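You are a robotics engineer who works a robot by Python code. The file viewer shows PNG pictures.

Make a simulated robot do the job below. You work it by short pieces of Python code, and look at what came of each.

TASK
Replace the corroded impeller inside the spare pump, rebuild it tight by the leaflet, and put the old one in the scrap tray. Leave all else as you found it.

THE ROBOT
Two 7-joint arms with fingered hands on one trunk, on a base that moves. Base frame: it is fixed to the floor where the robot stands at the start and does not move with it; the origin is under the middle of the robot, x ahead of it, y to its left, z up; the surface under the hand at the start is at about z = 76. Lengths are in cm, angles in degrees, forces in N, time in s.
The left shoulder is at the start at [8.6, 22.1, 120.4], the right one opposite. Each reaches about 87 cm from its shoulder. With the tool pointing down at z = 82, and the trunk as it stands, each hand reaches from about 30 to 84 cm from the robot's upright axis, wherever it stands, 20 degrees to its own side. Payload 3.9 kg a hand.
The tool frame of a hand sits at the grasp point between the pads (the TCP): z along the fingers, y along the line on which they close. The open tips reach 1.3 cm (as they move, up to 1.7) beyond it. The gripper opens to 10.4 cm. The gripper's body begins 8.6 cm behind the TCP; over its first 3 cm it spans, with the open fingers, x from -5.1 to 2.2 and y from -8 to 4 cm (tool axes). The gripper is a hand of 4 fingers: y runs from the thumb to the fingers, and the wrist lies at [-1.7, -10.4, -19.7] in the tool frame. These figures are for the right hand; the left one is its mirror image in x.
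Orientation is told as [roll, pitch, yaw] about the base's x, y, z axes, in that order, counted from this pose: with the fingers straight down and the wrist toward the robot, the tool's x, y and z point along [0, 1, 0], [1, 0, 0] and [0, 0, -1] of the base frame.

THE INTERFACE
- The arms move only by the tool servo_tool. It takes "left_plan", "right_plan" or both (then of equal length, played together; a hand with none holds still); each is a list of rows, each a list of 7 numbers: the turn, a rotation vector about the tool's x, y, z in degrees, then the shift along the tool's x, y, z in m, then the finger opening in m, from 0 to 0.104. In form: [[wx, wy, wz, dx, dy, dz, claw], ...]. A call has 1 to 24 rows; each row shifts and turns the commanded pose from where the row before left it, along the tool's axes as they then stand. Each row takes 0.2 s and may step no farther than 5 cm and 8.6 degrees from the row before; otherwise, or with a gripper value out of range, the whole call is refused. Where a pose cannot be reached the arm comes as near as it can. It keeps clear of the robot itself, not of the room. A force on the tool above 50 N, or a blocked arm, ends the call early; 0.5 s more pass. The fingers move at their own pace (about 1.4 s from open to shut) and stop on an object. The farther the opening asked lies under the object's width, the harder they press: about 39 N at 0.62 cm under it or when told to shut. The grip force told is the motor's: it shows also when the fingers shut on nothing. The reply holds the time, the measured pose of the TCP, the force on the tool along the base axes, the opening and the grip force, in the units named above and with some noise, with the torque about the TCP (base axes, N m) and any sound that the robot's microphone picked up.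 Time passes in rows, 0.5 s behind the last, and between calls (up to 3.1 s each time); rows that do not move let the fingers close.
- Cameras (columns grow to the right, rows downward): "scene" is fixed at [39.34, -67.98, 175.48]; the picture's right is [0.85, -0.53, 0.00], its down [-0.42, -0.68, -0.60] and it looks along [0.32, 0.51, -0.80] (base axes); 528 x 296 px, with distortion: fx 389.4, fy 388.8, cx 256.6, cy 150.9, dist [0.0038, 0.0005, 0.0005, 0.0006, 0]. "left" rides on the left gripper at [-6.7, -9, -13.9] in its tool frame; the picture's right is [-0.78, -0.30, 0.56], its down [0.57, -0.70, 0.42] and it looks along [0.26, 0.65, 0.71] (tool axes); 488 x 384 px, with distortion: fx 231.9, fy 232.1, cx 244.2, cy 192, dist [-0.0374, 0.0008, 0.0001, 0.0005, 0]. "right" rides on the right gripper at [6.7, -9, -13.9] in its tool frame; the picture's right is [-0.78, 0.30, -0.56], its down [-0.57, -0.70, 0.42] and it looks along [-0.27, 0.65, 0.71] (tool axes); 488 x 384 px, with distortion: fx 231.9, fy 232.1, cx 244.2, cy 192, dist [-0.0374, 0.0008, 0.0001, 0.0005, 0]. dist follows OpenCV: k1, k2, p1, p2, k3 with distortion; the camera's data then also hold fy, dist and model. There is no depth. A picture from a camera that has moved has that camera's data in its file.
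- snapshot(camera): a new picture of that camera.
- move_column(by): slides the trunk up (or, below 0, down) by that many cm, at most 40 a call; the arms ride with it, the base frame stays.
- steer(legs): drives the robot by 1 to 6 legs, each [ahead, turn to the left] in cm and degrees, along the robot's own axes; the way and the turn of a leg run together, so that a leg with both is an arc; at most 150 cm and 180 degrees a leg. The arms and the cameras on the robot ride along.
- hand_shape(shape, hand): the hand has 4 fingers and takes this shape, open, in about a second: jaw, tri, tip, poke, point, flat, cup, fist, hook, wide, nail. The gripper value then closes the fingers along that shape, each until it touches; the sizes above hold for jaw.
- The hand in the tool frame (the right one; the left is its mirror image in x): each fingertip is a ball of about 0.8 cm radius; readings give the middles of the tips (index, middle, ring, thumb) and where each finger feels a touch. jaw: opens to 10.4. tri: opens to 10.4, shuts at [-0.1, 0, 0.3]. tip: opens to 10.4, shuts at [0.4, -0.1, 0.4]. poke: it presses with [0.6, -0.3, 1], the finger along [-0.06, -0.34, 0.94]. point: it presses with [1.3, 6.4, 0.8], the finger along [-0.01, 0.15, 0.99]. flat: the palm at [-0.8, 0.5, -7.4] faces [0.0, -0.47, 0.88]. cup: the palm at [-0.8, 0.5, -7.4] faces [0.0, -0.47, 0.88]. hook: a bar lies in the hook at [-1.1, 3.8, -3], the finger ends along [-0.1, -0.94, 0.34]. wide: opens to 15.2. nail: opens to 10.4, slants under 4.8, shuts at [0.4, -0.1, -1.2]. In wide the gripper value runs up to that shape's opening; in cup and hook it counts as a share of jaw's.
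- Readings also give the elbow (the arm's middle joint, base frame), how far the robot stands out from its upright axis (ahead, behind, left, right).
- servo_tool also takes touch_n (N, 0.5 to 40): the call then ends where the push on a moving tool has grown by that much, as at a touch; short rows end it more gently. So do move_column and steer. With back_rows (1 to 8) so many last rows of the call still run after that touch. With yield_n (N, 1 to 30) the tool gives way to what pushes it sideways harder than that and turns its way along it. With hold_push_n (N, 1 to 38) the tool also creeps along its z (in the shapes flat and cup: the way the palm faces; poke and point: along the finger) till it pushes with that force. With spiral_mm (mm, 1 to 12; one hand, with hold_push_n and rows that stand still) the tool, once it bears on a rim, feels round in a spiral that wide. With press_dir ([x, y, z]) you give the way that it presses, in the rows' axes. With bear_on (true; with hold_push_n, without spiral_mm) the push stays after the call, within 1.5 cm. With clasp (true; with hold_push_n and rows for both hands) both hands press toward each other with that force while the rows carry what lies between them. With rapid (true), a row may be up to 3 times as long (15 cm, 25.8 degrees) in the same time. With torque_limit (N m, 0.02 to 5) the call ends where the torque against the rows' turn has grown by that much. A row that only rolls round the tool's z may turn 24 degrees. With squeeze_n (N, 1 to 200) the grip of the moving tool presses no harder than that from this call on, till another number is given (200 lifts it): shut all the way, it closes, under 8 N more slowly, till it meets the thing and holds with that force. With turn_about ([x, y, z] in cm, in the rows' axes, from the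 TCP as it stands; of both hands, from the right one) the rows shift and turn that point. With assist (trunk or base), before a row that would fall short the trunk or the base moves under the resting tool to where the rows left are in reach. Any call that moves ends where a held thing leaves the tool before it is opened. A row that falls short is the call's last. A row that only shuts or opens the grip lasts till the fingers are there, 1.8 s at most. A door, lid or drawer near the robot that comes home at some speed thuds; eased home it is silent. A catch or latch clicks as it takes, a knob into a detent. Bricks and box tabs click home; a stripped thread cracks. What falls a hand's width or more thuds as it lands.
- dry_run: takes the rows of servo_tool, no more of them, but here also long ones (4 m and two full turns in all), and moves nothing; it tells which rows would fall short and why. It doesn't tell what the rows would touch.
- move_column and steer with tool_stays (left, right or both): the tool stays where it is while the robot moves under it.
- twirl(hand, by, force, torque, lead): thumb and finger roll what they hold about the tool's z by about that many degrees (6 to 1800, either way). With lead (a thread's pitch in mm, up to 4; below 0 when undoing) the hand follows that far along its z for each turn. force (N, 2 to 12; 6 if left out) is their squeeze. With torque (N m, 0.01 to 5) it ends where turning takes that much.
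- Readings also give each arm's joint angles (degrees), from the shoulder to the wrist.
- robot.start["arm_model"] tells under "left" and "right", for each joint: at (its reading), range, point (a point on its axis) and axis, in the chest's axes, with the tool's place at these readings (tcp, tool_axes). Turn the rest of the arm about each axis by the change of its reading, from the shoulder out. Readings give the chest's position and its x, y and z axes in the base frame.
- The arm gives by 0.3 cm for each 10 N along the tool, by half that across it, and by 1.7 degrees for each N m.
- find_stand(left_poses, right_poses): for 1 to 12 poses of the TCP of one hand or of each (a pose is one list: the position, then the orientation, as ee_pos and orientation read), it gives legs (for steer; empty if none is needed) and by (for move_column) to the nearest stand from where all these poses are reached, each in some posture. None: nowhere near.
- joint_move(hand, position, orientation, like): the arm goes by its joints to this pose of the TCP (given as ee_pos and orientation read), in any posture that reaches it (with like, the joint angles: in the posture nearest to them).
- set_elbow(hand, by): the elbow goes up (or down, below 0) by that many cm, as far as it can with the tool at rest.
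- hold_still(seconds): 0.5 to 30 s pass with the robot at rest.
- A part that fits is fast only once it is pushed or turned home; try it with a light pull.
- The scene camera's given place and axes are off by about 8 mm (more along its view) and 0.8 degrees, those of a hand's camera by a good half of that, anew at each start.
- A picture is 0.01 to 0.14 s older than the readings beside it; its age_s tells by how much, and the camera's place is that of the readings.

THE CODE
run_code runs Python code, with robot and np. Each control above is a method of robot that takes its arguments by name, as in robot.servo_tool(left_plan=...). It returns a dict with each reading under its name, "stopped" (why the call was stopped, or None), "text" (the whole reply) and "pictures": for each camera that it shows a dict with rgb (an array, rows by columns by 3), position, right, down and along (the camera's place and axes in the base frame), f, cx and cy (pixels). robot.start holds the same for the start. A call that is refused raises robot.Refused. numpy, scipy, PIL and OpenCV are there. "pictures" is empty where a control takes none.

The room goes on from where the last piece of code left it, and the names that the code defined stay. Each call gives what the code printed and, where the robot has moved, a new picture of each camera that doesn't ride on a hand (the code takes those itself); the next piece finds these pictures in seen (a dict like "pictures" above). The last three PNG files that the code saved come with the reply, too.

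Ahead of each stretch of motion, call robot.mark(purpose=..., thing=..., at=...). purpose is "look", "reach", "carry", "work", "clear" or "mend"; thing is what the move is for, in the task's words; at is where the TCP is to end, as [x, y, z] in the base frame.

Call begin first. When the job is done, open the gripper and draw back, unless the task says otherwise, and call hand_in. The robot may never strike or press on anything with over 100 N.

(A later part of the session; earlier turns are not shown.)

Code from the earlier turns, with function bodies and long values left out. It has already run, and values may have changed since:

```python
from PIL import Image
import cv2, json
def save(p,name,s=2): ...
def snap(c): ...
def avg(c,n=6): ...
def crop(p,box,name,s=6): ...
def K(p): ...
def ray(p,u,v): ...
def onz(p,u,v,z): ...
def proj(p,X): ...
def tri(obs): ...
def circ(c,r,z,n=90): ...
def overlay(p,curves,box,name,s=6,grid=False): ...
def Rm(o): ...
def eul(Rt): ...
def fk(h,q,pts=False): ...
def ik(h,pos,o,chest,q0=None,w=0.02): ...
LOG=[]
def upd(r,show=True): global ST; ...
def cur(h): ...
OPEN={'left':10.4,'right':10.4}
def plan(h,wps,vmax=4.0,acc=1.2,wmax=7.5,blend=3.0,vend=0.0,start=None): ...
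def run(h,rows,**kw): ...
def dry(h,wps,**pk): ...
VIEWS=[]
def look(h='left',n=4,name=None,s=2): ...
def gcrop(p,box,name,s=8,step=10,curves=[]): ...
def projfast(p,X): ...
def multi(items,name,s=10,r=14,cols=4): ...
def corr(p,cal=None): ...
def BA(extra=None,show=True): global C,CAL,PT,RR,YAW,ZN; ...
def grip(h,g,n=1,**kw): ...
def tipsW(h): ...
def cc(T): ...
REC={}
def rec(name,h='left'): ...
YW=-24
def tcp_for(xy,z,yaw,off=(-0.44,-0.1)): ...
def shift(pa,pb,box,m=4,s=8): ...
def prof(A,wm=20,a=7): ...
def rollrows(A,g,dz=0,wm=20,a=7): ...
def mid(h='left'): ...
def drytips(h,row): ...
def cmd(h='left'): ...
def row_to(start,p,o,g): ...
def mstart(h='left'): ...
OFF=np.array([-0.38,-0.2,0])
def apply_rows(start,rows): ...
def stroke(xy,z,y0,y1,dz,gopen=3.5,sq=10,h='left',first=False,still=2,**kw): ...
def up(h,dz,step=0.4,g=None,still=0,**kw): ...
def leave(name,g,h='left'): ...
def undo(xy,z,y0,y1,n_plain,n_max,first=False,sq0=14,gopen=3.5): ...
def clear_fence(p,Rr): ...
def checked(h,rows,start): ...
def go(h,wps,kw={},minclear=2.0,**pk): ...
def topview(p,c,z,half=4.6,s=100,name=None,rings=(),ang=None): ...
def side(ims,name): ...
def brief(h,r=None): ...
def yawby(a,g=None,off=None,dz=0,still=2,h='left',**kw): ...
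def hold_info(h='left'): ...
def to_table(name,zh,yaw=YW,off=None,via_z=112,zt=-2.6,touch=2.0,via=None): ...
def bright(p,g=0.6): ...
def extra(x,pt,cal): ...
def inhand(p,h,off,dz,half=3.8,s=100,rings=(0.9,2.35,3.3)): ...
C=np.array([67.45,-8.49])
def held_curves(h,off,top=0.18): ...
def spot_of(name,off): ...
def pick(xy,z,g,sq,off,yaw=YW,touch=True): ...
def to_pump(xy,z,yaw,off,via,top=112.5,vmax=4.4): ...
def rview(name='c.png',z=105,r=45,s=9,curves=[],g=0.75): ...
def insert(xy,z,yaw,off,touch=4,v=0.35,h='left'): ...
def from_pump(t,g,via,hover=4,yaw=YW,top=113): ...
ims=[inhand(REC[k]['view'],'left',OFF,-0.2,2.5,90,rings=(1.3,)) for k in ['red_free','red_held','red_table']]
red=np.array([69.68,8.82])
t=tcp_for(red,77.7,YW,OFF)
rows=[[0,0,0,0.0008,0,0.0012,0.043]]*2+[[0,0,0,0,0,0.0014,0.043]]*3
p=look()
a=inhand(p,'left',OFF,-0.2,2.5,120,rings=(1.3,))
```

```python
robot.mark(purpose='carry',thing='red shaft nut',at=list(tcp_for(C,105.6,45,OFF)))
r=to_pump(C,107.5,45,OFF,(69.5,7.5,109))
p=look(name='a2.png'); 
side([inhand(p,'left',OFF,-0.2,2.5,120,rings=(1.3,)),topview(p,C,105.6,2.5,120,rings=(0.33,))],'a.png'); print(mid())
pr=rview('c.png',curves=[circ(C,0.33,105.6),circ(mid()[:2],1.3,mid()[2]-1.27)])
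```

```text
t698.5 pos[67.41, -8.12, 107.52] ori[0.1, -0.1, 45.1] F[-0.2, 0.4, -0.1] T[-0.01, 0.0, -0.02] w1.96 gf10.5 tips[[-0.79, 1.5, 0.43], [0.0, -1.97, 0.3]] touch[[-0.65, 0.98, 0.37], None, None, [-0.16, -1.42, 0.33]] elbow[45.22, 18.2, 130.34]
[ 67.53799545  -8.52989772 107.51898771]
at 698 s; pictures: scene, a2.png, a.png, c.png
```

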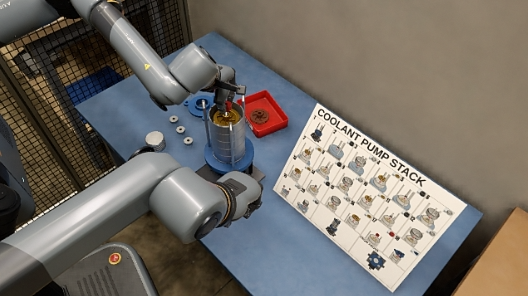

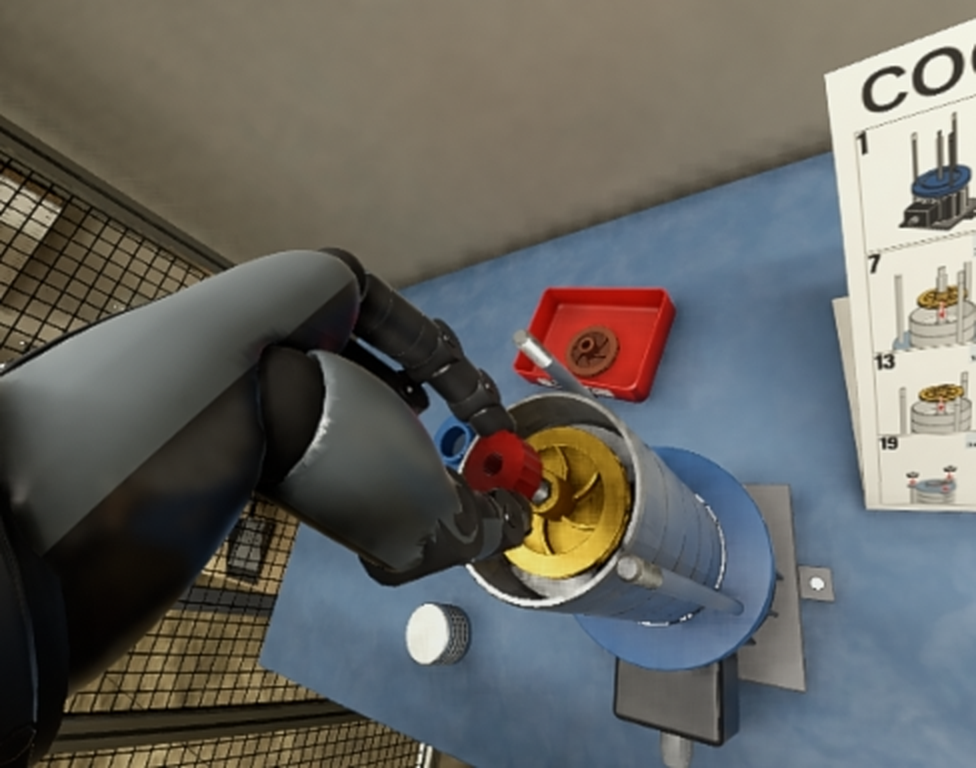

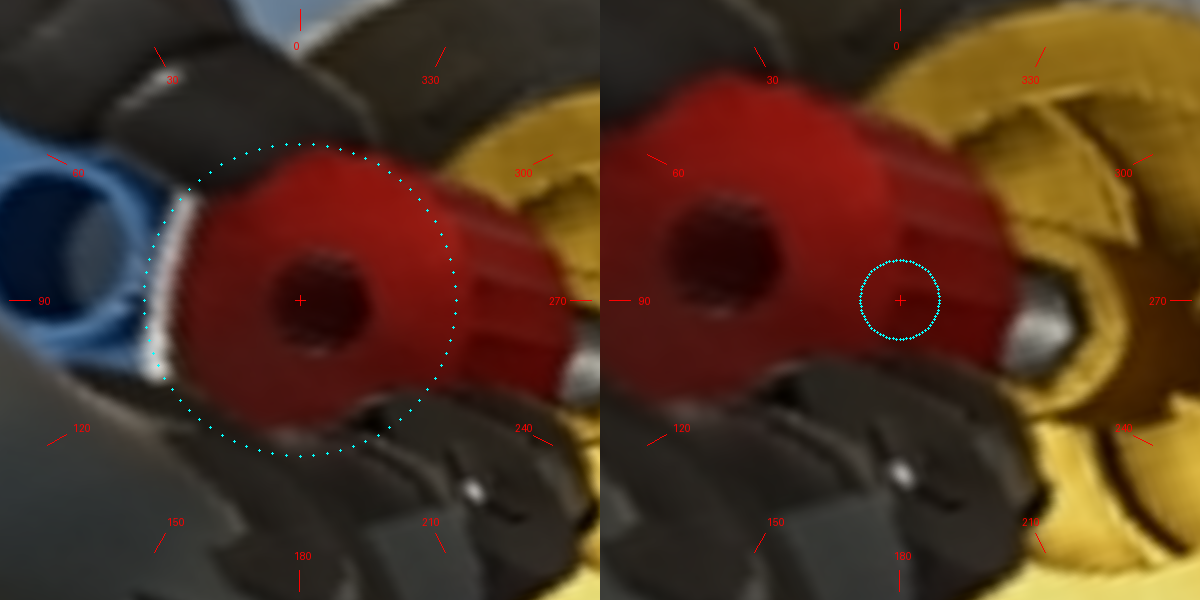

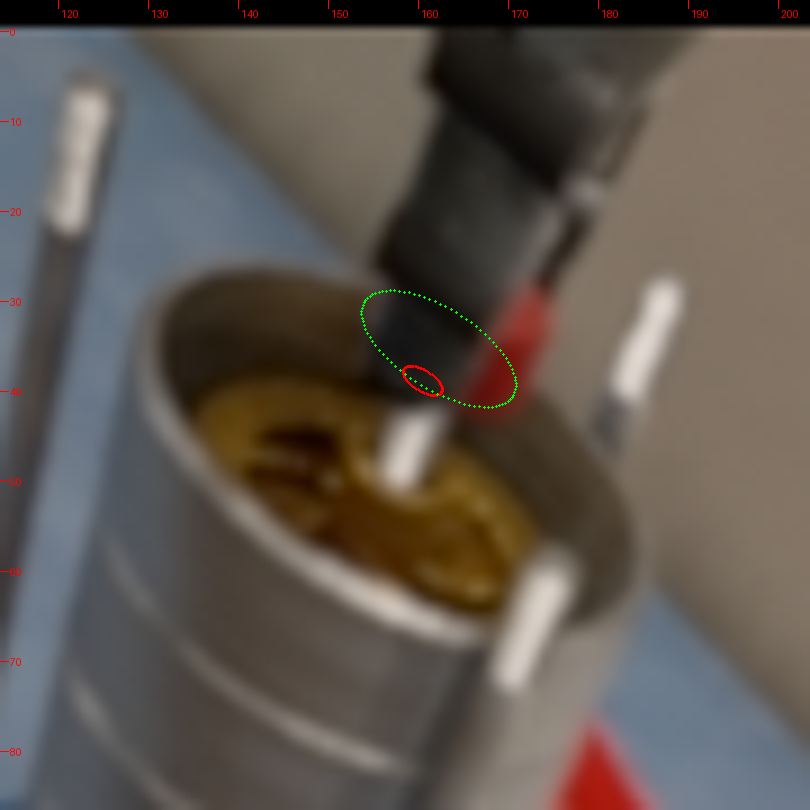

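```python
r=insert(C+np.array([-0.06,0.1]),105.2,45,OFF,touch=3,v=0.25)
p=look(); print(mid())
side([inhand(p,'left',OFF,-0.1,2.5,120,rings=(1.3,)),topview(p,C,105.6,2.5,120,rings=(0.33,))],'a.png')
```

```text
t701.0 pos[67.19, -8.07, 105.76] ori[0.1, -0.1, 45.1] F[1.0, -0.4, 0.6] T[0.02, -0.06, -0.02] w1.96 gf10.5 tips[[-0.8, 1.39, 0.42], [-0.03, -2.12, 0.35]] touch[[-0.65, 1.09, 0.36], None, None, [-0.13, -1.51, 0.26]] elbow[45.57, 18.14, 129.2]
  STOP: stopped in row 10 (left hand): the force on the tool changed by as much as was asked; the commanded pose now l
[ 67.31799545  -8.47989772 105.75898771]
at 701 s; pictures: scene, a.png
```

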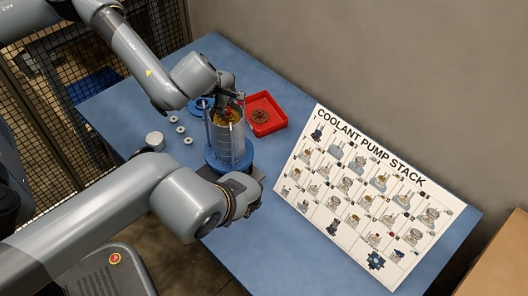

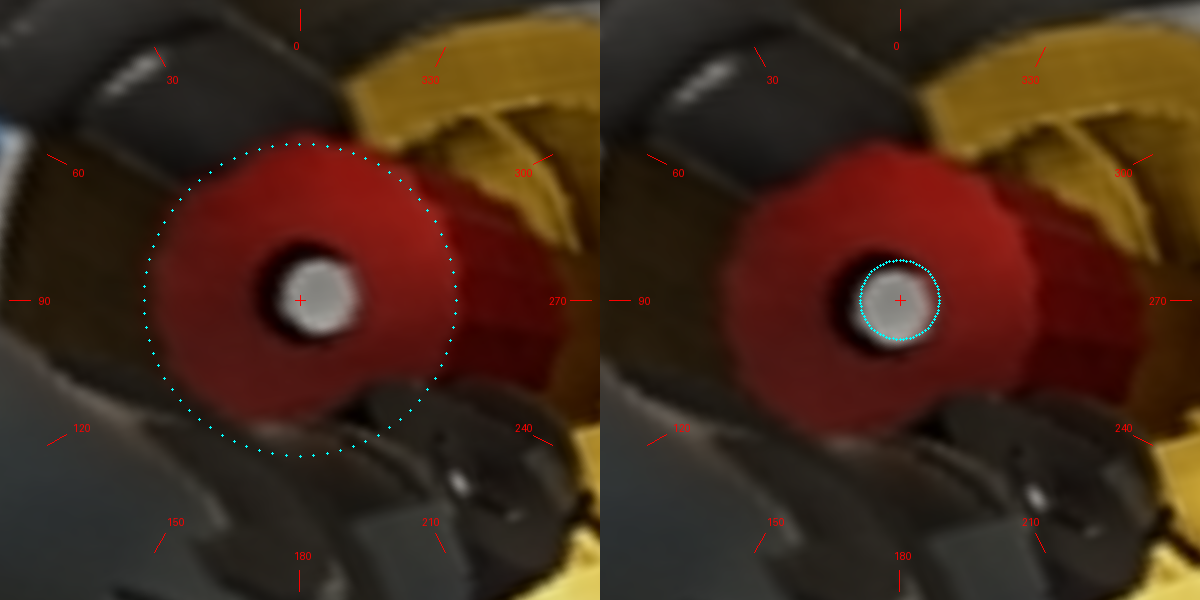

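```python
print(type(LOG),len(LOG)); 
x=LOG[-1]; print(type(x)); print(x if isinstance(x,str) else {k:v for k,v in x.items() if k!='pictures'})
for r in LOG:
    if isinstance(r,dict) and 'left_wrist_torque' in r and (abs(r['left_wrist_torque'][2])>0.06 or r.get('heard') or 'roll' in r.get('text','')[:400]): print(r['time'],r['left_ee_pos'],r['left_orientation'],r['left_wrist_torque'],r['left_grip_force'],r.get('heard'),(r['stopped'] or '')[:100])
```

```text
<class 'list'> 181
<class 'dict'>
{'stopped': "stopped in row 10 (left hand): the force on the tool changed by as much as was asked; the commanded pose now lies on the row's line, as far along as the tool got", 'text': "time: 701.0\nleft_ee_pos: [67.19, -8.07, 105.76]\nleft_orientation: [0.1, -0.1, 45.1]\nleft_wrist_force: [1.0, -0.4, 0.6]\nleft_wrist_torque: [0.02, -0.06, -0.02]\nleft_grip_width: 1.96\nleft_gripper_force: 10.5\nleft_shape: tip\nleft_fingertips: [[-0.8, 1.39, 0.42], [1.09, -0.19, -5.69], [3.07, -0.56, -6.33], [-0.03, -2.12, 0.35]]\nleft_touch: [[-0.65, 1.09, 0.36], -, -, [-0.13, -1.51, 0.26]]\nleft_joint angles: [105.2, 20.9, -88.4, 84.8, 77.9, -99.7, 127.5]\nleft_elbow: [45.57, 18.14, 129.2]\nright_ee_pos: [52.99, -37.95, 113.05]\nright_orientation: [0.1, 0.1, 24.9]\nright_wrist_force: [-0.7, 0.1, 0.0]\nright_wrist_torque: [0.06, 0.0, -0.01]\nright_grip_width: 1.75\nright_gripper_force: 0.0\nright_shape: tri\nright_fingertips: [[0.81, 1.85, 0.46], [-1.13, 1.74, 0.4], [-3.02, -0.7, -5.38], [-0.07, -1.84, 0.3]]\nright_joint angles: [54.9, 134.1, -48.2, 129.5, 131.4, -46.3, -11.8]\nright_elbow: [9.24, -45.11, 136.28]\nleft joints allow a turn about the tool's z of: [180.0, -50.0]\ntrunk travel left (down, up): [-65.1, 28.9]\nrobot x, y, heading: [8.89, -0.06, 0.0]\nstands out: [63.1, 23.5, 28.4, 52.9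]\nchest position: [8.68, 0.0, 119.86]\nchest axes: [[1.0, 0.0001, -0.0001], [-0.0001, 1.0, 0.0002], [0.0001, -0.0002, 1.0]]\nstops so far: 1\nstopped in row 10 (left hand): the force on the tool changed by as much as was asked; the commanded pose now lies on the row's line, as far along as the tool got", 'time': 701.0, 'left_ee_pos': [67.19, -8.07, 105.76], 'left_orientation': [0.1, -0.1, 45.1], 'left_wrist_force': [1.0, -0.4, 0.6], 'left_wrist_torque': [0.02, -0.06, -0.02], 'left_grip_width': 1.96, 'left_gripper_force': 10.5, 'left_shape': 'tip', 'left_fingertips': [[-0.8, 1.39, 0.42], [1.09, -0.19, -5.69], [3.07, -0.56, -6.33], [-0.03, -2.12, 0.35]], 'left_touch': [[-0.65, 1.09, 0.36], None, None, [-0.13, -1.51, 0.26]], 'left_joint angles': [105.2, 20.9, -88.4, 84.8, 77.9, -99.7, 127.5], 'left_elbow': [45.57, 18.14, 129.2], 'right_ee_pos': [52.99, -37.95, 113.05], 'right_orientation': [0.1, 0.1, 24.9], 'right_wrist_force': [-0.7, 0.1, 0.0], 'right_wrist_torque': [0.06, 0.0, -0.01], 'right_grip_width': 1.75, 'right_gripper_force': 0.0, 'right_shape': 'tri', 'right_fingertips': [[0.81, 1.85, 0.46], [-1.13, 1.74, 0.4], [-3.02, -0.7, -5.38], [-0.07, -1.84, 0.3]], 'right_joint angles': [54.9, 134.1, -48.2, 129.5, 131.4, -46.3, -11.8], 'right_elbow': [9.24, -45.11, 136.28], "left joints allow a turn about the tool's z of": [180.0, -50.0], 'trunk travel left (down, up)': [-65.1, 28.9], 'robot x, y, heading': [8.89, -0.06, 0.0], 'stands out': [63.1, 23.5, 28.4, 52.9], 'chest position': [8.68, 0.0, 119.86], 'chest axes': [[1.0, 0.0001, -0.0001], [-0.0001, 1.0, 0.0002], [0.0001, -0.0002, 1.0]], 'stops so far': 1, 'stopped in row 10 (left hand)': "the force on the tool changed by as much as was asked; the commanded pose now lies on the row's line, as far along as the tool got"}
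Traceback (most recent call last):
  File "code99", line 4, in <module>
    if isinstance(r,dict) and 'left_wrist_torque' in r and (abs(r['left_wrist_torque'][2])>0.06 or r.get('heard') or 'roll' in r.get('text','')[:400]): print(r['time'],r['left_ee_pos'],r['left_orientation'],r['left_wrist_torque'],r['left_grip_force'],r.get('heard'),(r['stopped'] or '')[:100])
                                                                                                                                                                                                                                      ~^^^^^^^^^^^^^^^^^^^
KeyError: 'left_grip_force'
at 701 s; pictures: none, as the robot has not moved
```

```python
print(mstart()[0])
robot.mark(purpose='work',thing='red shaft nut',at=list(tcp_for(C,105.2,-105,OFF)))
z=mstart()[0][2]-0.05
r,F=stroke(C,z,45,-105,-0.08,gopen=0,sq=10,first=True,still=2,torque_limit=0.15)
p=look(); side([topview(p,C,105.7,2.5,120,rings=(0.33,1.3))],'a.png'); print(z)
```

```text
[ 67.37476138  -8.36696487 105.74029915]
t704.2 z105.69 mid[ 67.3   -8.43 105.41] ori[0.0, 0.2, -105.0] F[-1.51, -0.75, 0.33] T[-0.01, 0.04, 0.04] w2.09  
105.69029914881999
at 704 s; pictures: scene, a.png
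```

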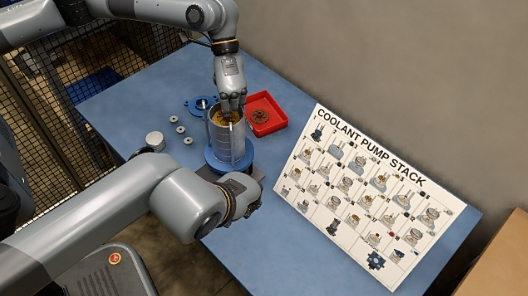

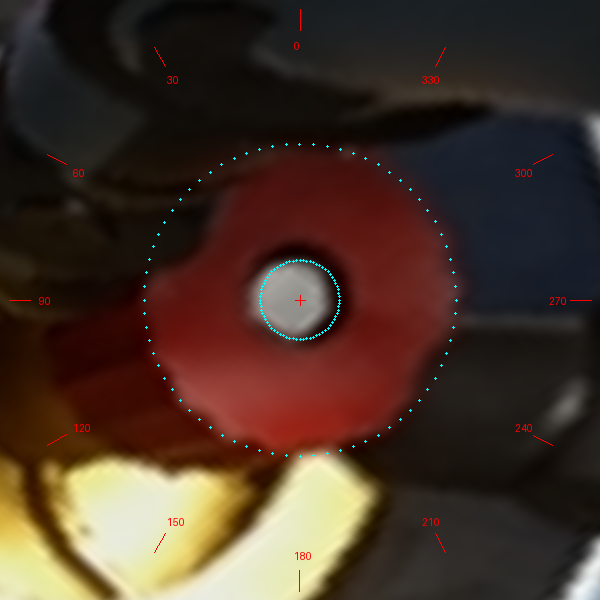

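```python
print(cur('left')[0])
def doup(xy,z,y0,y1,n,gopen=3.5,sq=10,tl=0.15,push=0.0,zmin=0):
    dz=(y0-y1)/3600; ps=[]
    for i in range(n):
        r,F=stroke(xy,max(z,zmin),y0,y1,-dz-push,gopen=gopen,sq=sq,still=0,torque_limit=tl); z-=dz
        ps.append(look())
        if r['stopped'] or r['left_grip_width']<1.8: return z,ps,True
    return z,ps,False
z,ps,st_=doup(C,105.55,45,-105,3,gopen=3.3,push=0.05)
side([topview(p,C,105.6,1.8,120,rings=(0.33,1.3)) for p in [VIEWS[-4]]+ps],'a.png'); print(z,cur('left')[0])
```

```text
[ 67.61  -8.89 105.79]
t711.0 z105.55 mid[ 67.33  -8.31 105.11] ori[0.2, 0.0, -105.1] F[-2.5, 0.6, 1.5] T[-0.03, 0.03, 0.02] w2.01  
t717.6 z105.51 mid[ 67.45  -8.37 105.  ] ori[0.4, 0.1, -105.0] F[-2.7, 0.7, -0.9] T[-0.01, 0.01, 0.01] w1.95  
t724.3 z105.47 mid[ 67.52  -8.38 105.03] ori[0.1, -0.1, -105.2] F[-1.2, -0.4, -0.5] T[-0.01, -0.03, 0.03] w2.04  
105.42499999999998 [ 67.74  -8.75 105.39]
at 724 s; pictures: scene, a.png
```

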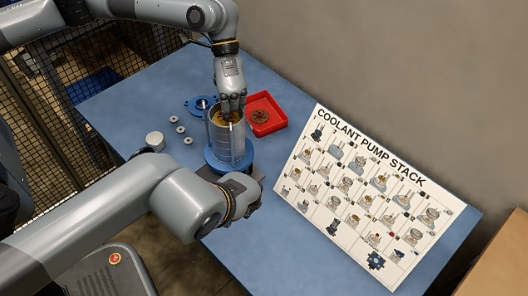

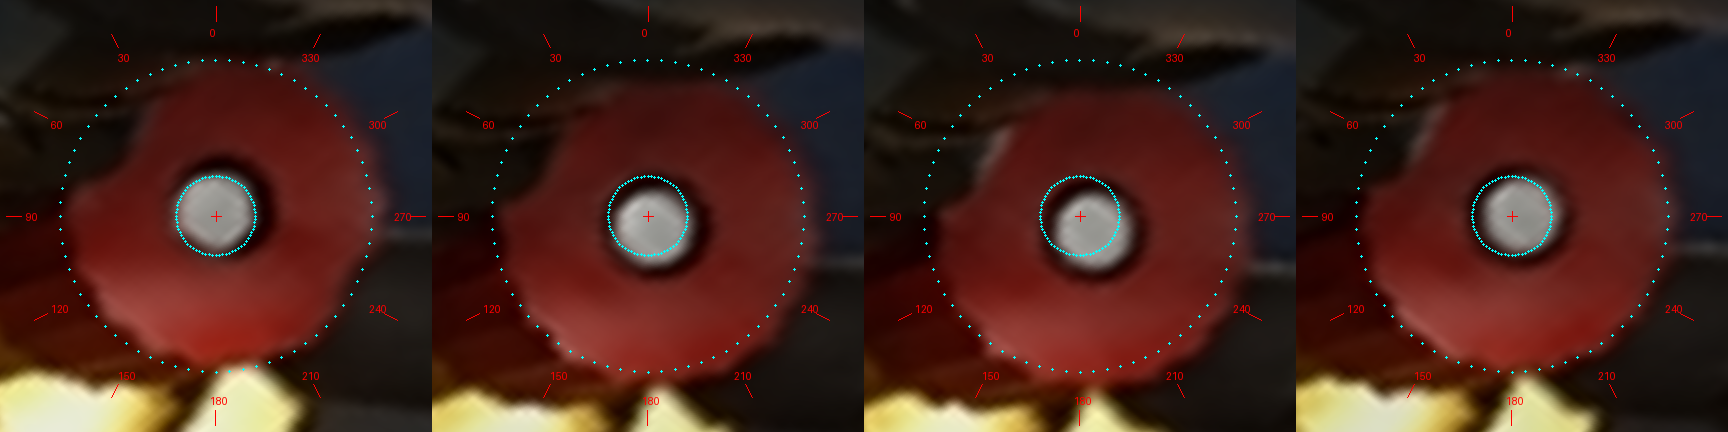

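```python
z,ps,st_=doup(C,z,45,-105,8,gopen=3.3,zmin=105.2)
side([topview(p,C,105.6,1.8,120,rings=(0.33,1.3)) for p in ps[-4:]],'a.png'); print(z,cur('left')[0])
```

```text
t731.1 z105.42 mid[ 67.48  -8.34 105.03] ori[0.2, -0.1, -105.2] F[-2.6, -2.3, 0.2] T[-0.03, -0.02, 0.04] w2.08  
t737.7 z105.38 mid[ 67.42  -8.29 104.87] ori[0.3, -0.2, -105.2] F[-1.5, -0.2, 0.6] T[-0.06, 0.07, 0.04] w1.94  
t744.7 z105.34 mid[ 67.35  -8.4  104.91] ori[0.3, -0.1, -105.1] F[-3.4, -1.6, 0.5] T[-0.03, 0.01, 0.04] w2.14  
t751.5 z105.30 mid[ 67.39  -8.46 104.9 ] ori[0.3, -0.3, -105.2] F[-3.7, -0.9, -0.1] T[-0.03, 0.02, 0.04] w1.96  
t758.1 z105.26 mid[ 67.42  -8.45 104.9 ] ori[0.2, 0.0, -105.2] F[-3.6, 2.5, 0.2] T[-0.01, -0.02, 0.05] w1.92  
t764.8 z105.22 mid[ 67.44  -8.39 104.8 ] ori[0.2, -0.3, -104.8] F[-2.6, -0.9, 0.9] T[-0.03, 0.03, 0.08] w1.9  
t771.5 z105.20 mid[ 67.73  -8.78 105.12] ori[0.5, -0.2, -105.0] F[3.5, -3.7, 1.0] T[-0.08, -0.02, 0.02] w2.04  
t779.0 z105.20 mid[ 67.63  -8.6  104.78] ori[-0.2, -0.1, -105.2] F[4.1, -1.6, 0.9] T[-0.03, -0.03, 0.05] w2.08  
105.09166666666661 [ 67.8   -9.01 105.11]
at 779 s; pictures: scene, a.png
```

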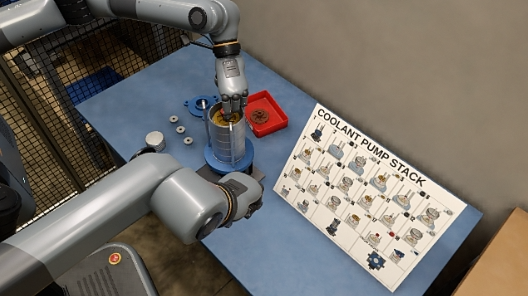

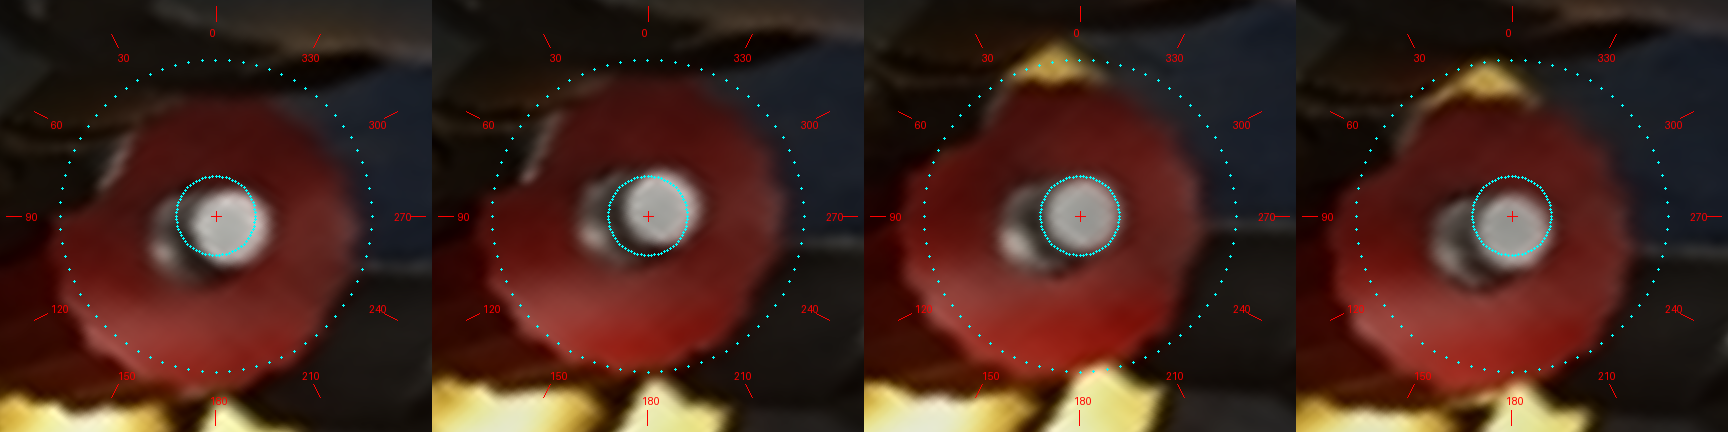

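```python
def regrip(xy,z,y0,gopen,sq,h='left'):
    st=mstart(h); yn=eul(st[1])[2]
    rows=[[0,0,0,0,0,0,gopen/100]]
    if abs(yn-y0)>3: rows+=rollrows(yn-y0,gopen,dz=st[0][2]-z,wm=22,a=8)[:-1]
    rows.append(row_to(apply_rows(st,rows),[*xy,z],(0,0,y0),gopen))
    rows+=[[0]*7]*3
    r=upd(robot.servo_tool(**{h+'_plan':rows},turn_about=list(OFF),squeeze_n=sq)); OPEN[h]=0; brief(h); return r
def turn(a,tl,step=3,still=0,h='left'):
    n=int(np.ceil(abs(a)/step))
    r=upd(robot.servo_tool(**{h+'_plan':[[0,0,a/n,0,0,0,0]]*n+[[0]*7]*still},turn_about=list(OFF),torque_limit=tl)); brief(h); return r
def flutes(p,c,z,r0,r1,name=None):
    # unrolled rim picture
    a=np.radians(np.arange(0,360,0.25)); rr=np.linspace(r1,r0,120)
    X=np.stack([c[0]+rr[:,None]*np.cos(a)[None,:],c[1]+rr[:,None]*np.sin(a)[None,:],np.full((120,len(a)),z)],-1)
    m=projfast(corr(p),X).astype(np.float32)
    arr=cv2.remap(np.array(p['rgb'],np.float32),m[...,0],m[...,1],cv2.INTER_CUBIC)
    return Image.fromarray(np.clip(255*(np.clip(arr,0,255)/255)**0.6,0,255).astype(np.uint8))
regrip(C,105.15,-20,3.3,20); p1=look(n=8)
r=turn(30,0.2); p2=look(n=8)
side([topview(bright(p,0.65),C,105.25,2.0,180,rings=()) for p in (p1,p2)],'a.png')
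```

```text
t784.4 pos[67.76, -8.14, 105.09] ori[0.0, -0.3, -19.7] F[-1.66, 0.03, -0.3] T[0.02, -0.03, 0.12] w1.69 gf20.0 tips[[-0.84, 1.5, 0.38], [0.18, -1.97, 0.27]] touch[[-0.77, 1.03, 0.38], None, None, [0.08, -1.36, 0.27]] elbow[44.76, 28.87, 130.4]
 t786.8 pos[67.97, -8.16, 105.19] ori[0.2, -0.4, -49.8] F[-0.1, 1.9, -0.3] T[-0.01, -0.02, 0.17] w1.72 gf19.9 tips[[-0.84, 1.5, 0.38], [-0.08, -1.91, 0.28]] touch[[-0.63, 0.99, 0.4], None, None, [-0.11, -1.36, 0.39]] elbow[44.04, 30.81, 129.69]
at 787 s; pictures: scene, a.png
```

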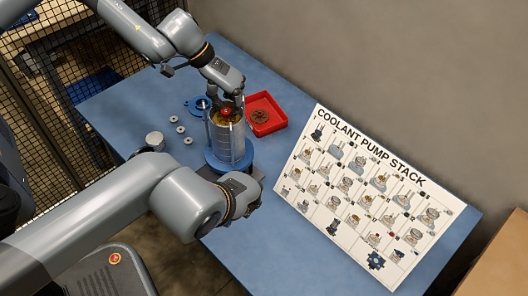

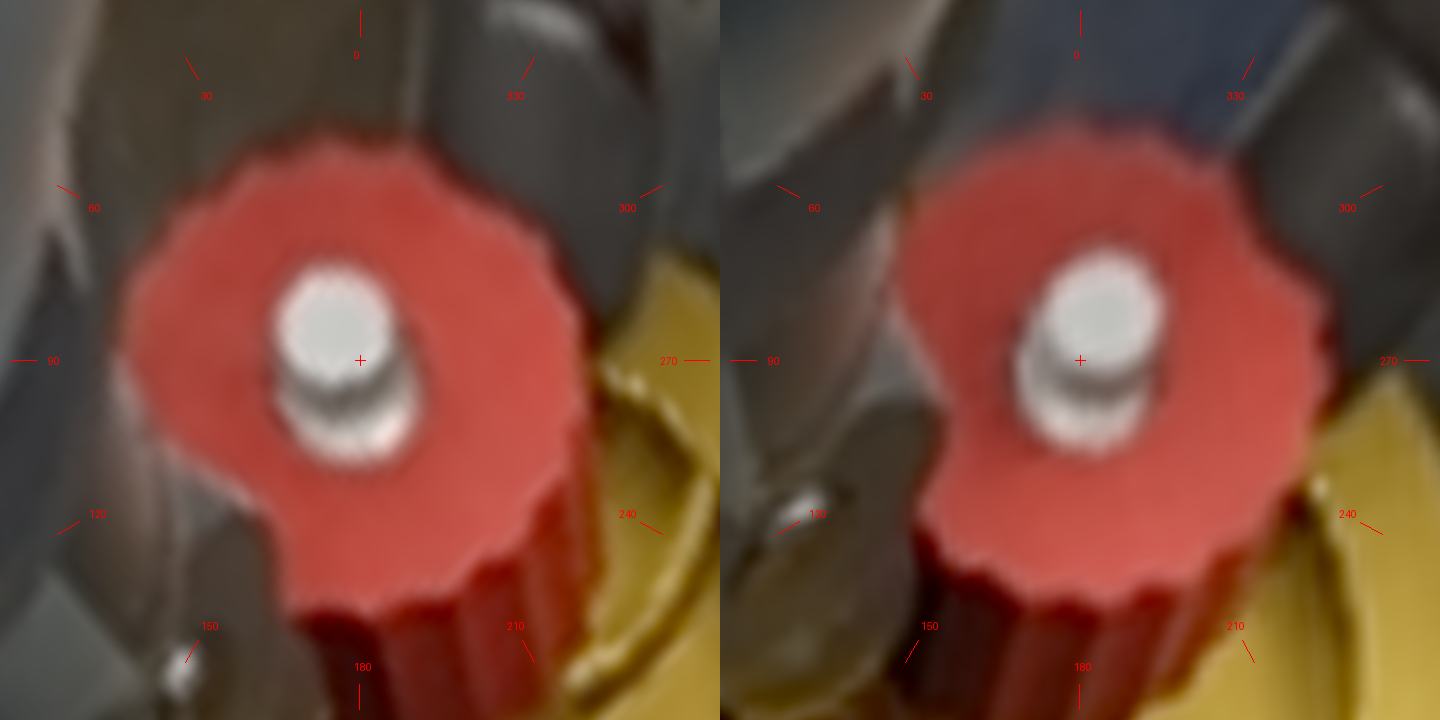

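```python
r=turn(12,0.15,step=3); p3=look(n=8)
side([topview(bright(p,0.65),C,105.25,2.0,180,rings=()) for p in (p2,p3)],'a.png')
```

```text
t788.3 pos[67.95, -8.31, 105.15] ori[-0.2, -0.1, -61.7] F[2.3, 0.7, 0.6] T[0.05, -0.04, 0.21] w1.71 gf20.0 tips[[-0.84, 1.5, 0.38], [0.0, -1.99, 0.29]] touch[[-0.75, 1.03, 0.36], None, None, [-0.16, -1.38, 0.32]] elbow[44.51, 30.75, 128.25]
at 788 s; pictures: scene, a.png
```

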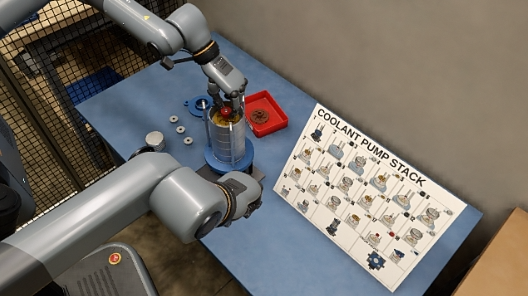

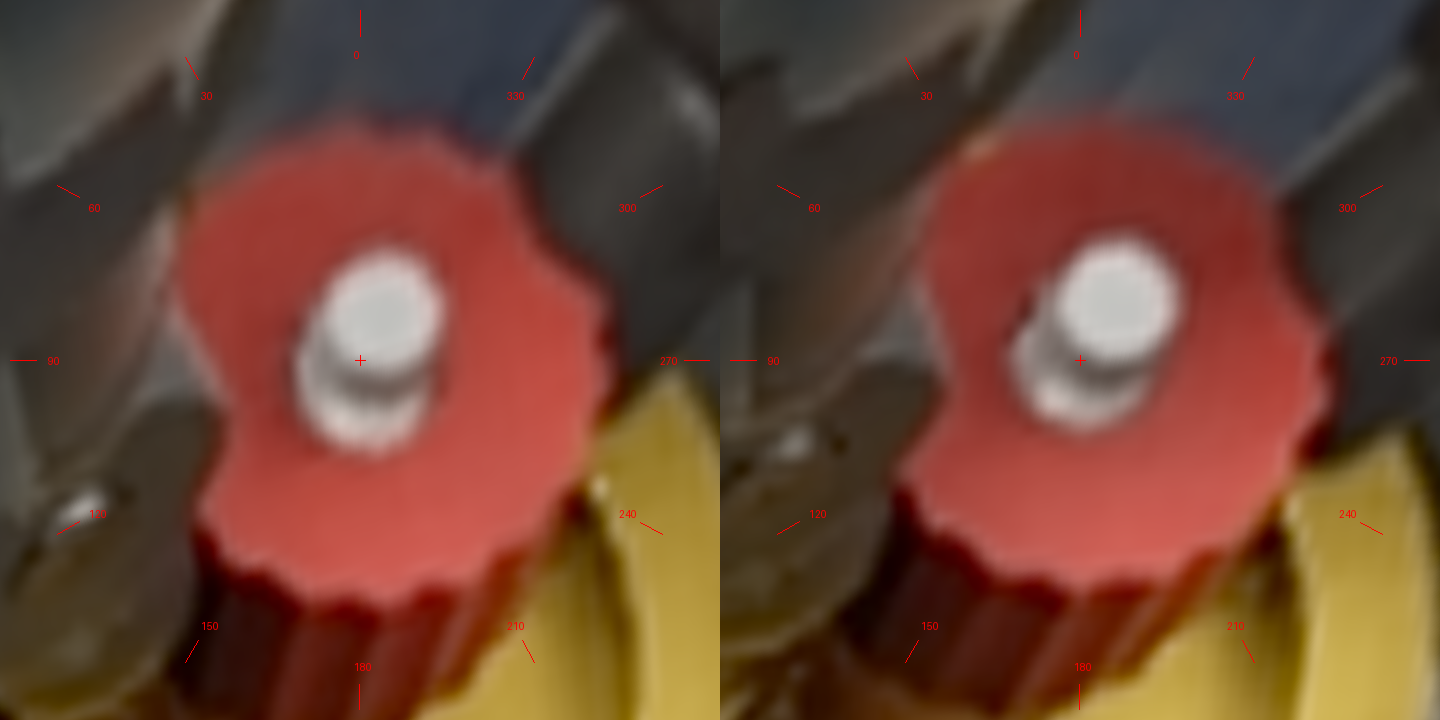

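```python
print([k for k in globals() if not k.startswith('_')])
p=avg('right',12); save(p,'b.png',2)
save(VIEWS[-1],'a.png',2)
```

```text
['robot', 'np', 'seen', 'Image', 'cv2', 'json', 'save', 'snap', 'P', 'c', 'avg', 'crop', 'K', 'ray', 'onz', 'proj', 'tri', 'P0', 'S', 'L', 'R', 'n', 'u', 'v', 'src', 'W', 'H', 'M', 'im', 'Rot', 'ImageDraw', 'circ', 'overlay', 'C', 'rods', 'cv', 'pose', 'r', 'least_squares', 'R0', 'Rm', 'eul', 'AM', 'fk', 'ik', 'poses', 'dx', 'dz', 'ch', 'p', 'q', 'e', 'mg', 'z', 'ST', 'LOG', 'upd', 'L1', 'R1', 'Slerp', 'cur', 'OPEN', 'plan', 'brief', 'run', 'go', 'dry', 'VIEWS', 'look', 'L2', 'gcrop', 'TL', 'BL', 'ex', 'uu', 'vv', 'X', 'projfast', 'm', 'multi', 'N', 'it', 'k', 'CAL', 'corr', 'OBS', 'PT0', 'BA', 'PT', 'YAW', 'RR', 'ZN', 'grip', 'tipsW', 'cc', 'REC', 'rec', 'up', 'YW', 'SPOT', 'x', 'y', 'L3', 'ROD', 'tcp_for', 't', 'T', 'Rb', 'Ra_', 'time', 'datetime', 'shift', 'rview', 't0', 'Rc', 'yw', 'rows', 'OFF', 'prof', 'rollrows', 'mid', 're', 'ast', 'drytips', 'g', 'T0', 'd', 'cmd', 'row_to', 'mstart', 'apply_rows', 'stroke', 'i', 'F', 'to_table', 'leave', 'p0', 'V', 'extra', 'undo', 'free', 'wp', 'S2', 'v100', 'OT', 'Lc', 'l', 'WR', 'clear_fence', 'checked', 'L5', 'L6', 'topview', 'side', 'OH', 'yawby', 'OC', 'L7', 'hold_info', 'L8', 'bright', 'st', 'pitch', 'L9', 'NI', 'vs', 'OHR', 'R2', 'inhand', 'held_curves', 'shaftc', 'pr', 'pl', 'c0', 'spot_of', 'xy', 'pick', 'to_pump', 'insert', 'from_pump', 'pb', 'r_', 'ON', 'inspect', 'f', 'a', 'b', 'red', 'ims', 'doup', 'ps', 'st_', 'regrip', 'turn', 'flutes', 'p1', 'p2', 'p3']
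at 788 s; pictures: b.png, a.png
```

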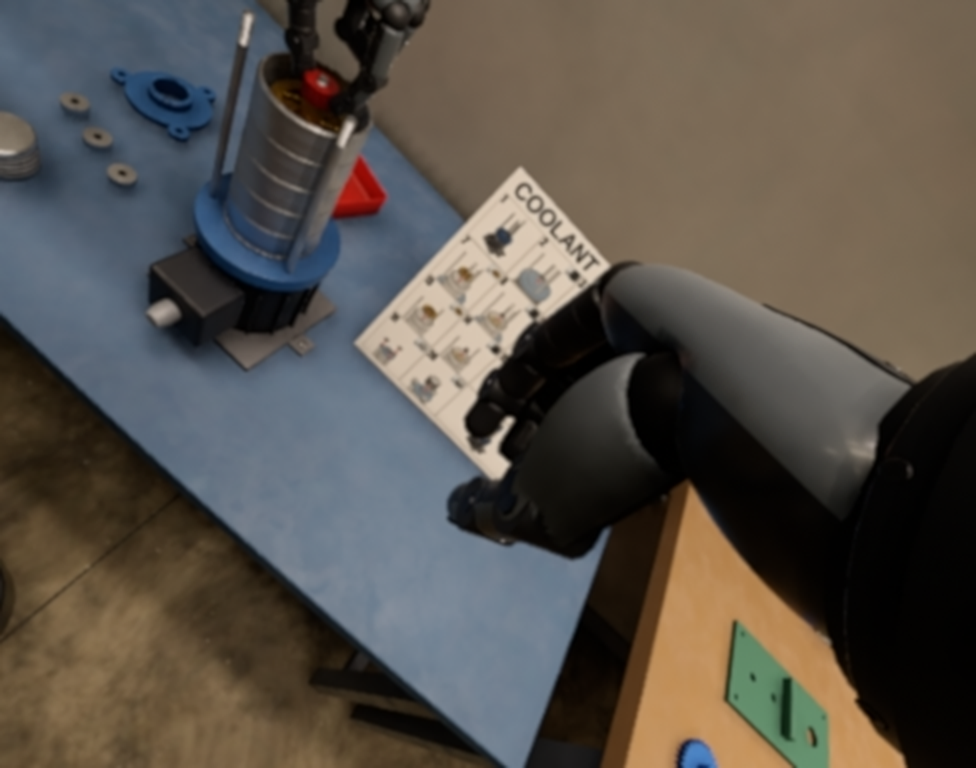

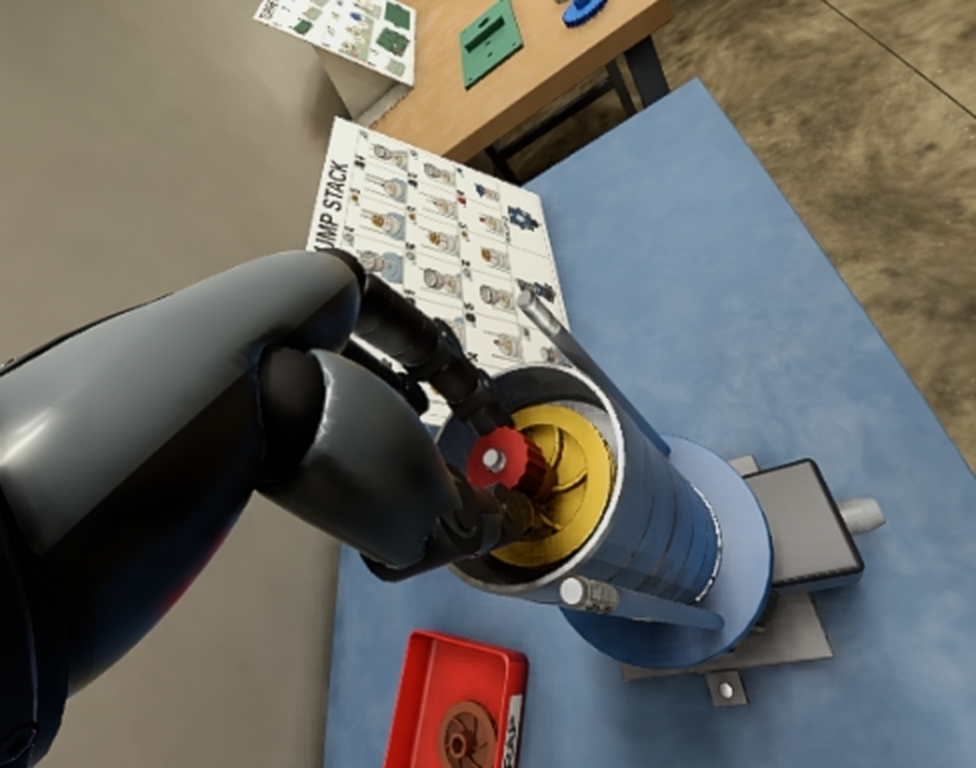

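```python
side([topview(bright(p,0.8),C,102.7,3.6,75,rings=(2.3,)) for p in (p1,p2,p3)],'a.png')
# original seated red nut: find the views
for i,p in enumerate(VIEWS):
    if p.get('hand')=='left' and np.linalg.norm(p['tcp'][0][:2]-C)<1 : print(i,p['tcp'][0].round(2),eul(p['tcp'][1]).round(0) if hasattr(eul(p['tcp'][1]),'round') else eul(p['tcp'][1]))
for r in LOG:
    if 383<r['time']<470: print(r['time'],r['left_ee_pos'],r['left_orientation'][2],r['left_wrist_torque'][2],r['left_wrist_force'],r['left_gripper_force'])
```

```text
0 [ 67.36  -9.1  113.3 ] [  0.   0. -18.]
1 [ 67.36  -9.1  113.3 ] [  0.   0. -18.]
2 [ 67.59  -8.75 108.26] [ -0.  -0. -24.]
3 [ 67.47  -8.81 111.52] [ -0.  -0. -24.]
32 [ 67.46  -8.62 111.71] [ -0.   0. -24.]
33 [ 67.52  -8.42 106.49] [ -0.  -0. -24.]
34 [ 67.3   -8.54 109.86] [ -0.   0. -24.]
40 [ 67.83  -8.25 111.52] [  0.   0. -60.]
41 [ 67.32  -8.16 105.41] [-0. -0. 45.]
42 [ 67.3   -8.11 105.89] [ 0. -0. 45.]
43 [ 67.35  -8.16 107.85] [ 0.  0. 45.]
48 [ 67.84  -8.21 108.44] [  0.   0. -24.]
49 [ 67.82  -8.11 104.04] [  0.   0. -24.]
50 [ 67.69  -8.14 104.01] [  0.   0. -24.]
51 [ 67.77  -8.08 104.26] [  0.   1. -24.]
52 [ 67.75  -8.12 104.24] [  0.  -0. -18.]
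53 [ 67.47  -8.67 104.62] [  0.  -0. -24.]
54 [ 67.34  -8.4  104.02] [ -0.  -0. -24.]
55 [ 67.27  -8.46 104.1 ] [ -0.  -0. -24.]
56 [ 67.31  -8.37 108.57] [ -0.  -0. -24.]
60 [ 67.5   -8.41 108.43] [ -0.   0. -24.]
61 [ 67.5   -8.59 103.6 ] [ -0.  -0. -24.]
62 [ 67.67  -8.47 109.05] [  0.   0. -24.]
66 [ 67.44  -8.44 107.82] [  0.   0. -24.]
67 [ 67.38  -8.51 102.11] [  0.   0. -24.]
68 [ 67.31  -8.5  107.91] [  0.   0. -24.]
72 [ 67.44  -8.73 101.09] [  0.   0. -18.]
73 [ 67.38  -8.61 101.18] [  0.   0. -18.]
74 [ 67.32  -8.49 108.68] [  0.   0. -18.]
91 [ 67.27  -8.67 107.7 ] [  0.   0. -24.]
92 [ 67.27  -8.66 102.28] [  0.   0. -24.]
95 [ 67.28  -8.57 109.02] [  0.   0. -24.]
96 [ 67.43  -8.65 104.58] [  0.   0. -24.]
97 [ 67.43  -8.65 104.58] [  0.   0. -24.]
98 [ 67.18  -8.4  104.82] [  0.   0. -24.]
99 [ 67.18  -8.4  104.82] [  0.   0. -24.]
100 [ 67.1   -8.71 103.47] [  0.  -2. -24.]
103 [ 67.36  -8.64 108.16] [  0.  -0. -19.]
104 [ 67.33  -8.77 107.78] [  0.  -0. -30.]
105 [ 67.21  -8.76 104.02] [  0.  -0. -30.]
106 [ 67.2   -8.36 111.52] [ -0.  -0. -27.]
110 [ 67.41  -8.12 107.52] [ 0. -0. 45.]
111 [ 67.19  -8.07 105.76] [ 0. -0. 45.]
112 [ 67.61  -8.89 105.79] [   0.    0. -105.]
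113 [ 67.64  -8.73 105.41] [   0.    0. -105.]
114 [ 67.72  -8.75 105.37] [   0.    0. -105.]
115 [ 67.74  -8.75 105.39] [   0.   -0. -105.]
116 [ 67.72  -8.8  105.34] [   0.   -0. -105.]
117 [ 67.73  -8.78 105.19] [   0.   -0. -105.]
118 [ 67.69  -8.76 105.24] [   0.   -0. -105.]
119 [ 67.69  -8.84 105.27] [   0.   -0. -105.]
120 [ 67.72  -8.83 105.27] [   0.    0. -105.]
121 [ 67.75  -8.86 105.18] [   0.   -0. -105.]
122 [ 67.98  -8.91 105.38] [   0.   -0. -105.]
123 [ 67.8   -9.01 105.11] [  -0.   -0. -105.]
124 [ 67.76  -8.14 105.09] [ -0.  -0. -20.]
125 [ 67.97  -8.16 105.19] [  0.  -0. -50.]
126 [ 67.95  -8.31 105.15] [ -0.  -0. -62.]
384.5 [67.3, -8.54, 109.86] -24.0 -0.01 [-0.6, -0.2, -4.0] 20.2
387.5 [56.21, 24.22, 99.39] -24.1 -0.03 [-1.2, 0.3, -4.0] 19.7
391.5 [56.33, 24.15, 96.23] -23.9 0.0 [-1.4, 0.6, -4.0] 20.3
394.0 [72.93, 21.94, 79.87] -24.0 0.03 [0.0, 0.0, -4.3] 20.0
396.6 [73.19, 21.73, 78.53] -24.0 0.0 [-0.5, -0.6, -1.1] 19.6
398.7 [73.24, 21.93, 78.61] -23.8 0.0 [0.2, -0.1, 0.3] 0.0
402.7 [67.79, -8.25, 111.55] -59.8 0.02 [0.4, 0.2, 0.4] 0.1
403.6 [67.83, -8.25, 111.52] -59.7 -0.02 [-0.1, 0.2, -0.3] 0.0
412.2 [67.73, -8.86, 107.21] -104.8 -0.03 [-0.3, 0.1, 0.7] 0.1
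413.5 [67.72, -8.84, 105.13] -104.7 0.02 [0.8, 0.4, 0.1] 0.0
417.2 [67.3, -8.02, 105.31] 45.0 -0.02 [-2.3, 2.3, 0.8] 14.0
424.0 [67.3, -8.09, 105.25] 45.1 0.02 [0.1, 0.2, -0.2] 10.3
430.7 [67.32, -8.16, 105.41] 45.2 -0.03 [-1.4, 0.1, 0.3] 9.9
437.4 [67.31, -8.21, 105.36] 45.0 0.0 [-2.8, -0.1, 0.2] 10.5
443.9 [67.37, -7.96, 105.29] 44.9 0.0 [-0.9, 1.1, 0.1] 9.3
450.7 [67.27, -8.05, 105.21] 44.8 -0.05 [-0.6, 0.4, 0.3] 10.4
457.1 [67.3, -7.98, 105.29] 45.2 -0.04 [-1.4, -0.2, 1.8] 9.9
463.6 [67.3, -8.06, 105.55] 45.1 -0.02 [-2.4, 0.2, -2.6] 9.7
at 788 s; pictures: a.png
```

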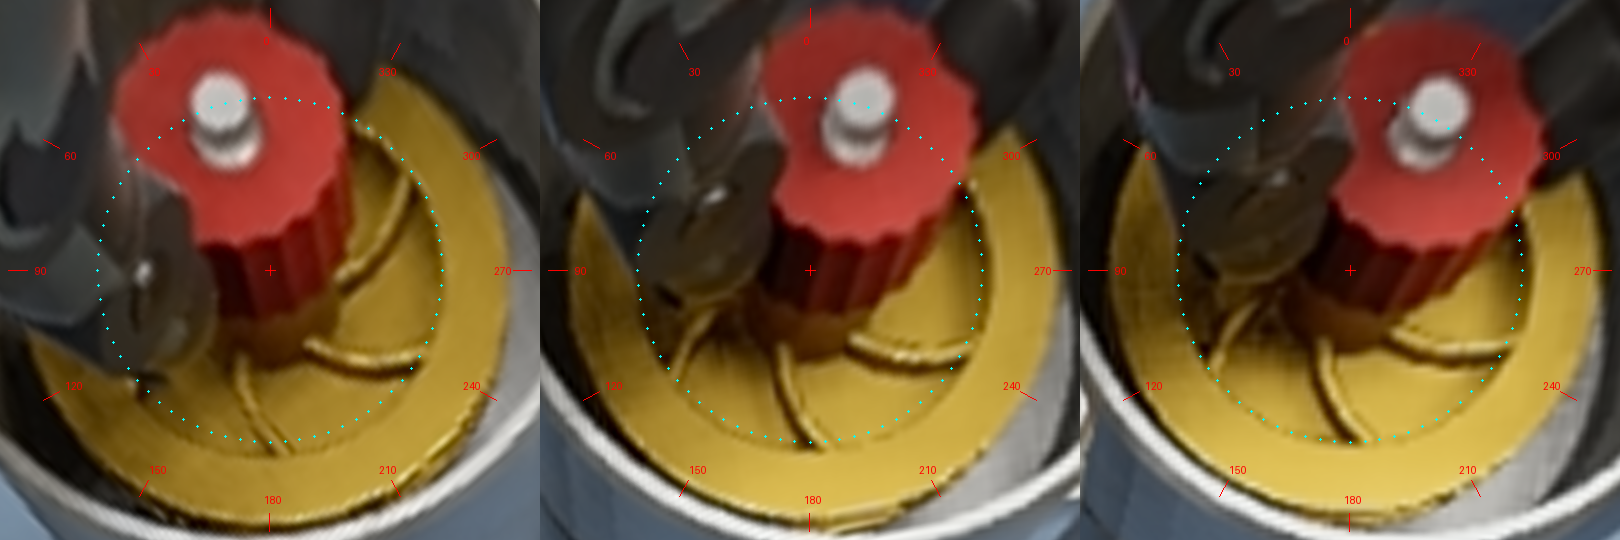

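```python
r=upd(robot.servo_tool(left_plan=[[0,0,3,0,0,0,0]]*9,turn_about=list(OFF),torque_limit=0.12,squeeze_n=30)); brief('left')
p4=look(n=8)
side([topview(bright(p,0.65),C,105.25,2.0,180,rings=()) for p in (p3,p4)],'a.png')
```

```text
t790.9 pos[68.27, -9.83, 105.34] ori[0.5, -1.1, -84.4] F[4.5, -13.5, -3.2] T[-0.05, -0.05, 0.12] w0.6 gf29.7 tips[[-0.66, 0.36, 0.27], [0.28, 0.81, -0.45]] touch[[-0.59, 0.37, -0.13], None, None, None] elbow[45.63, 28.31, 125.22]
  STOP: stopped in row 9 (left hand): the held thing left the tool; the commanded pose is now the measured one
at 791 s; pictures: scene, a.png
```

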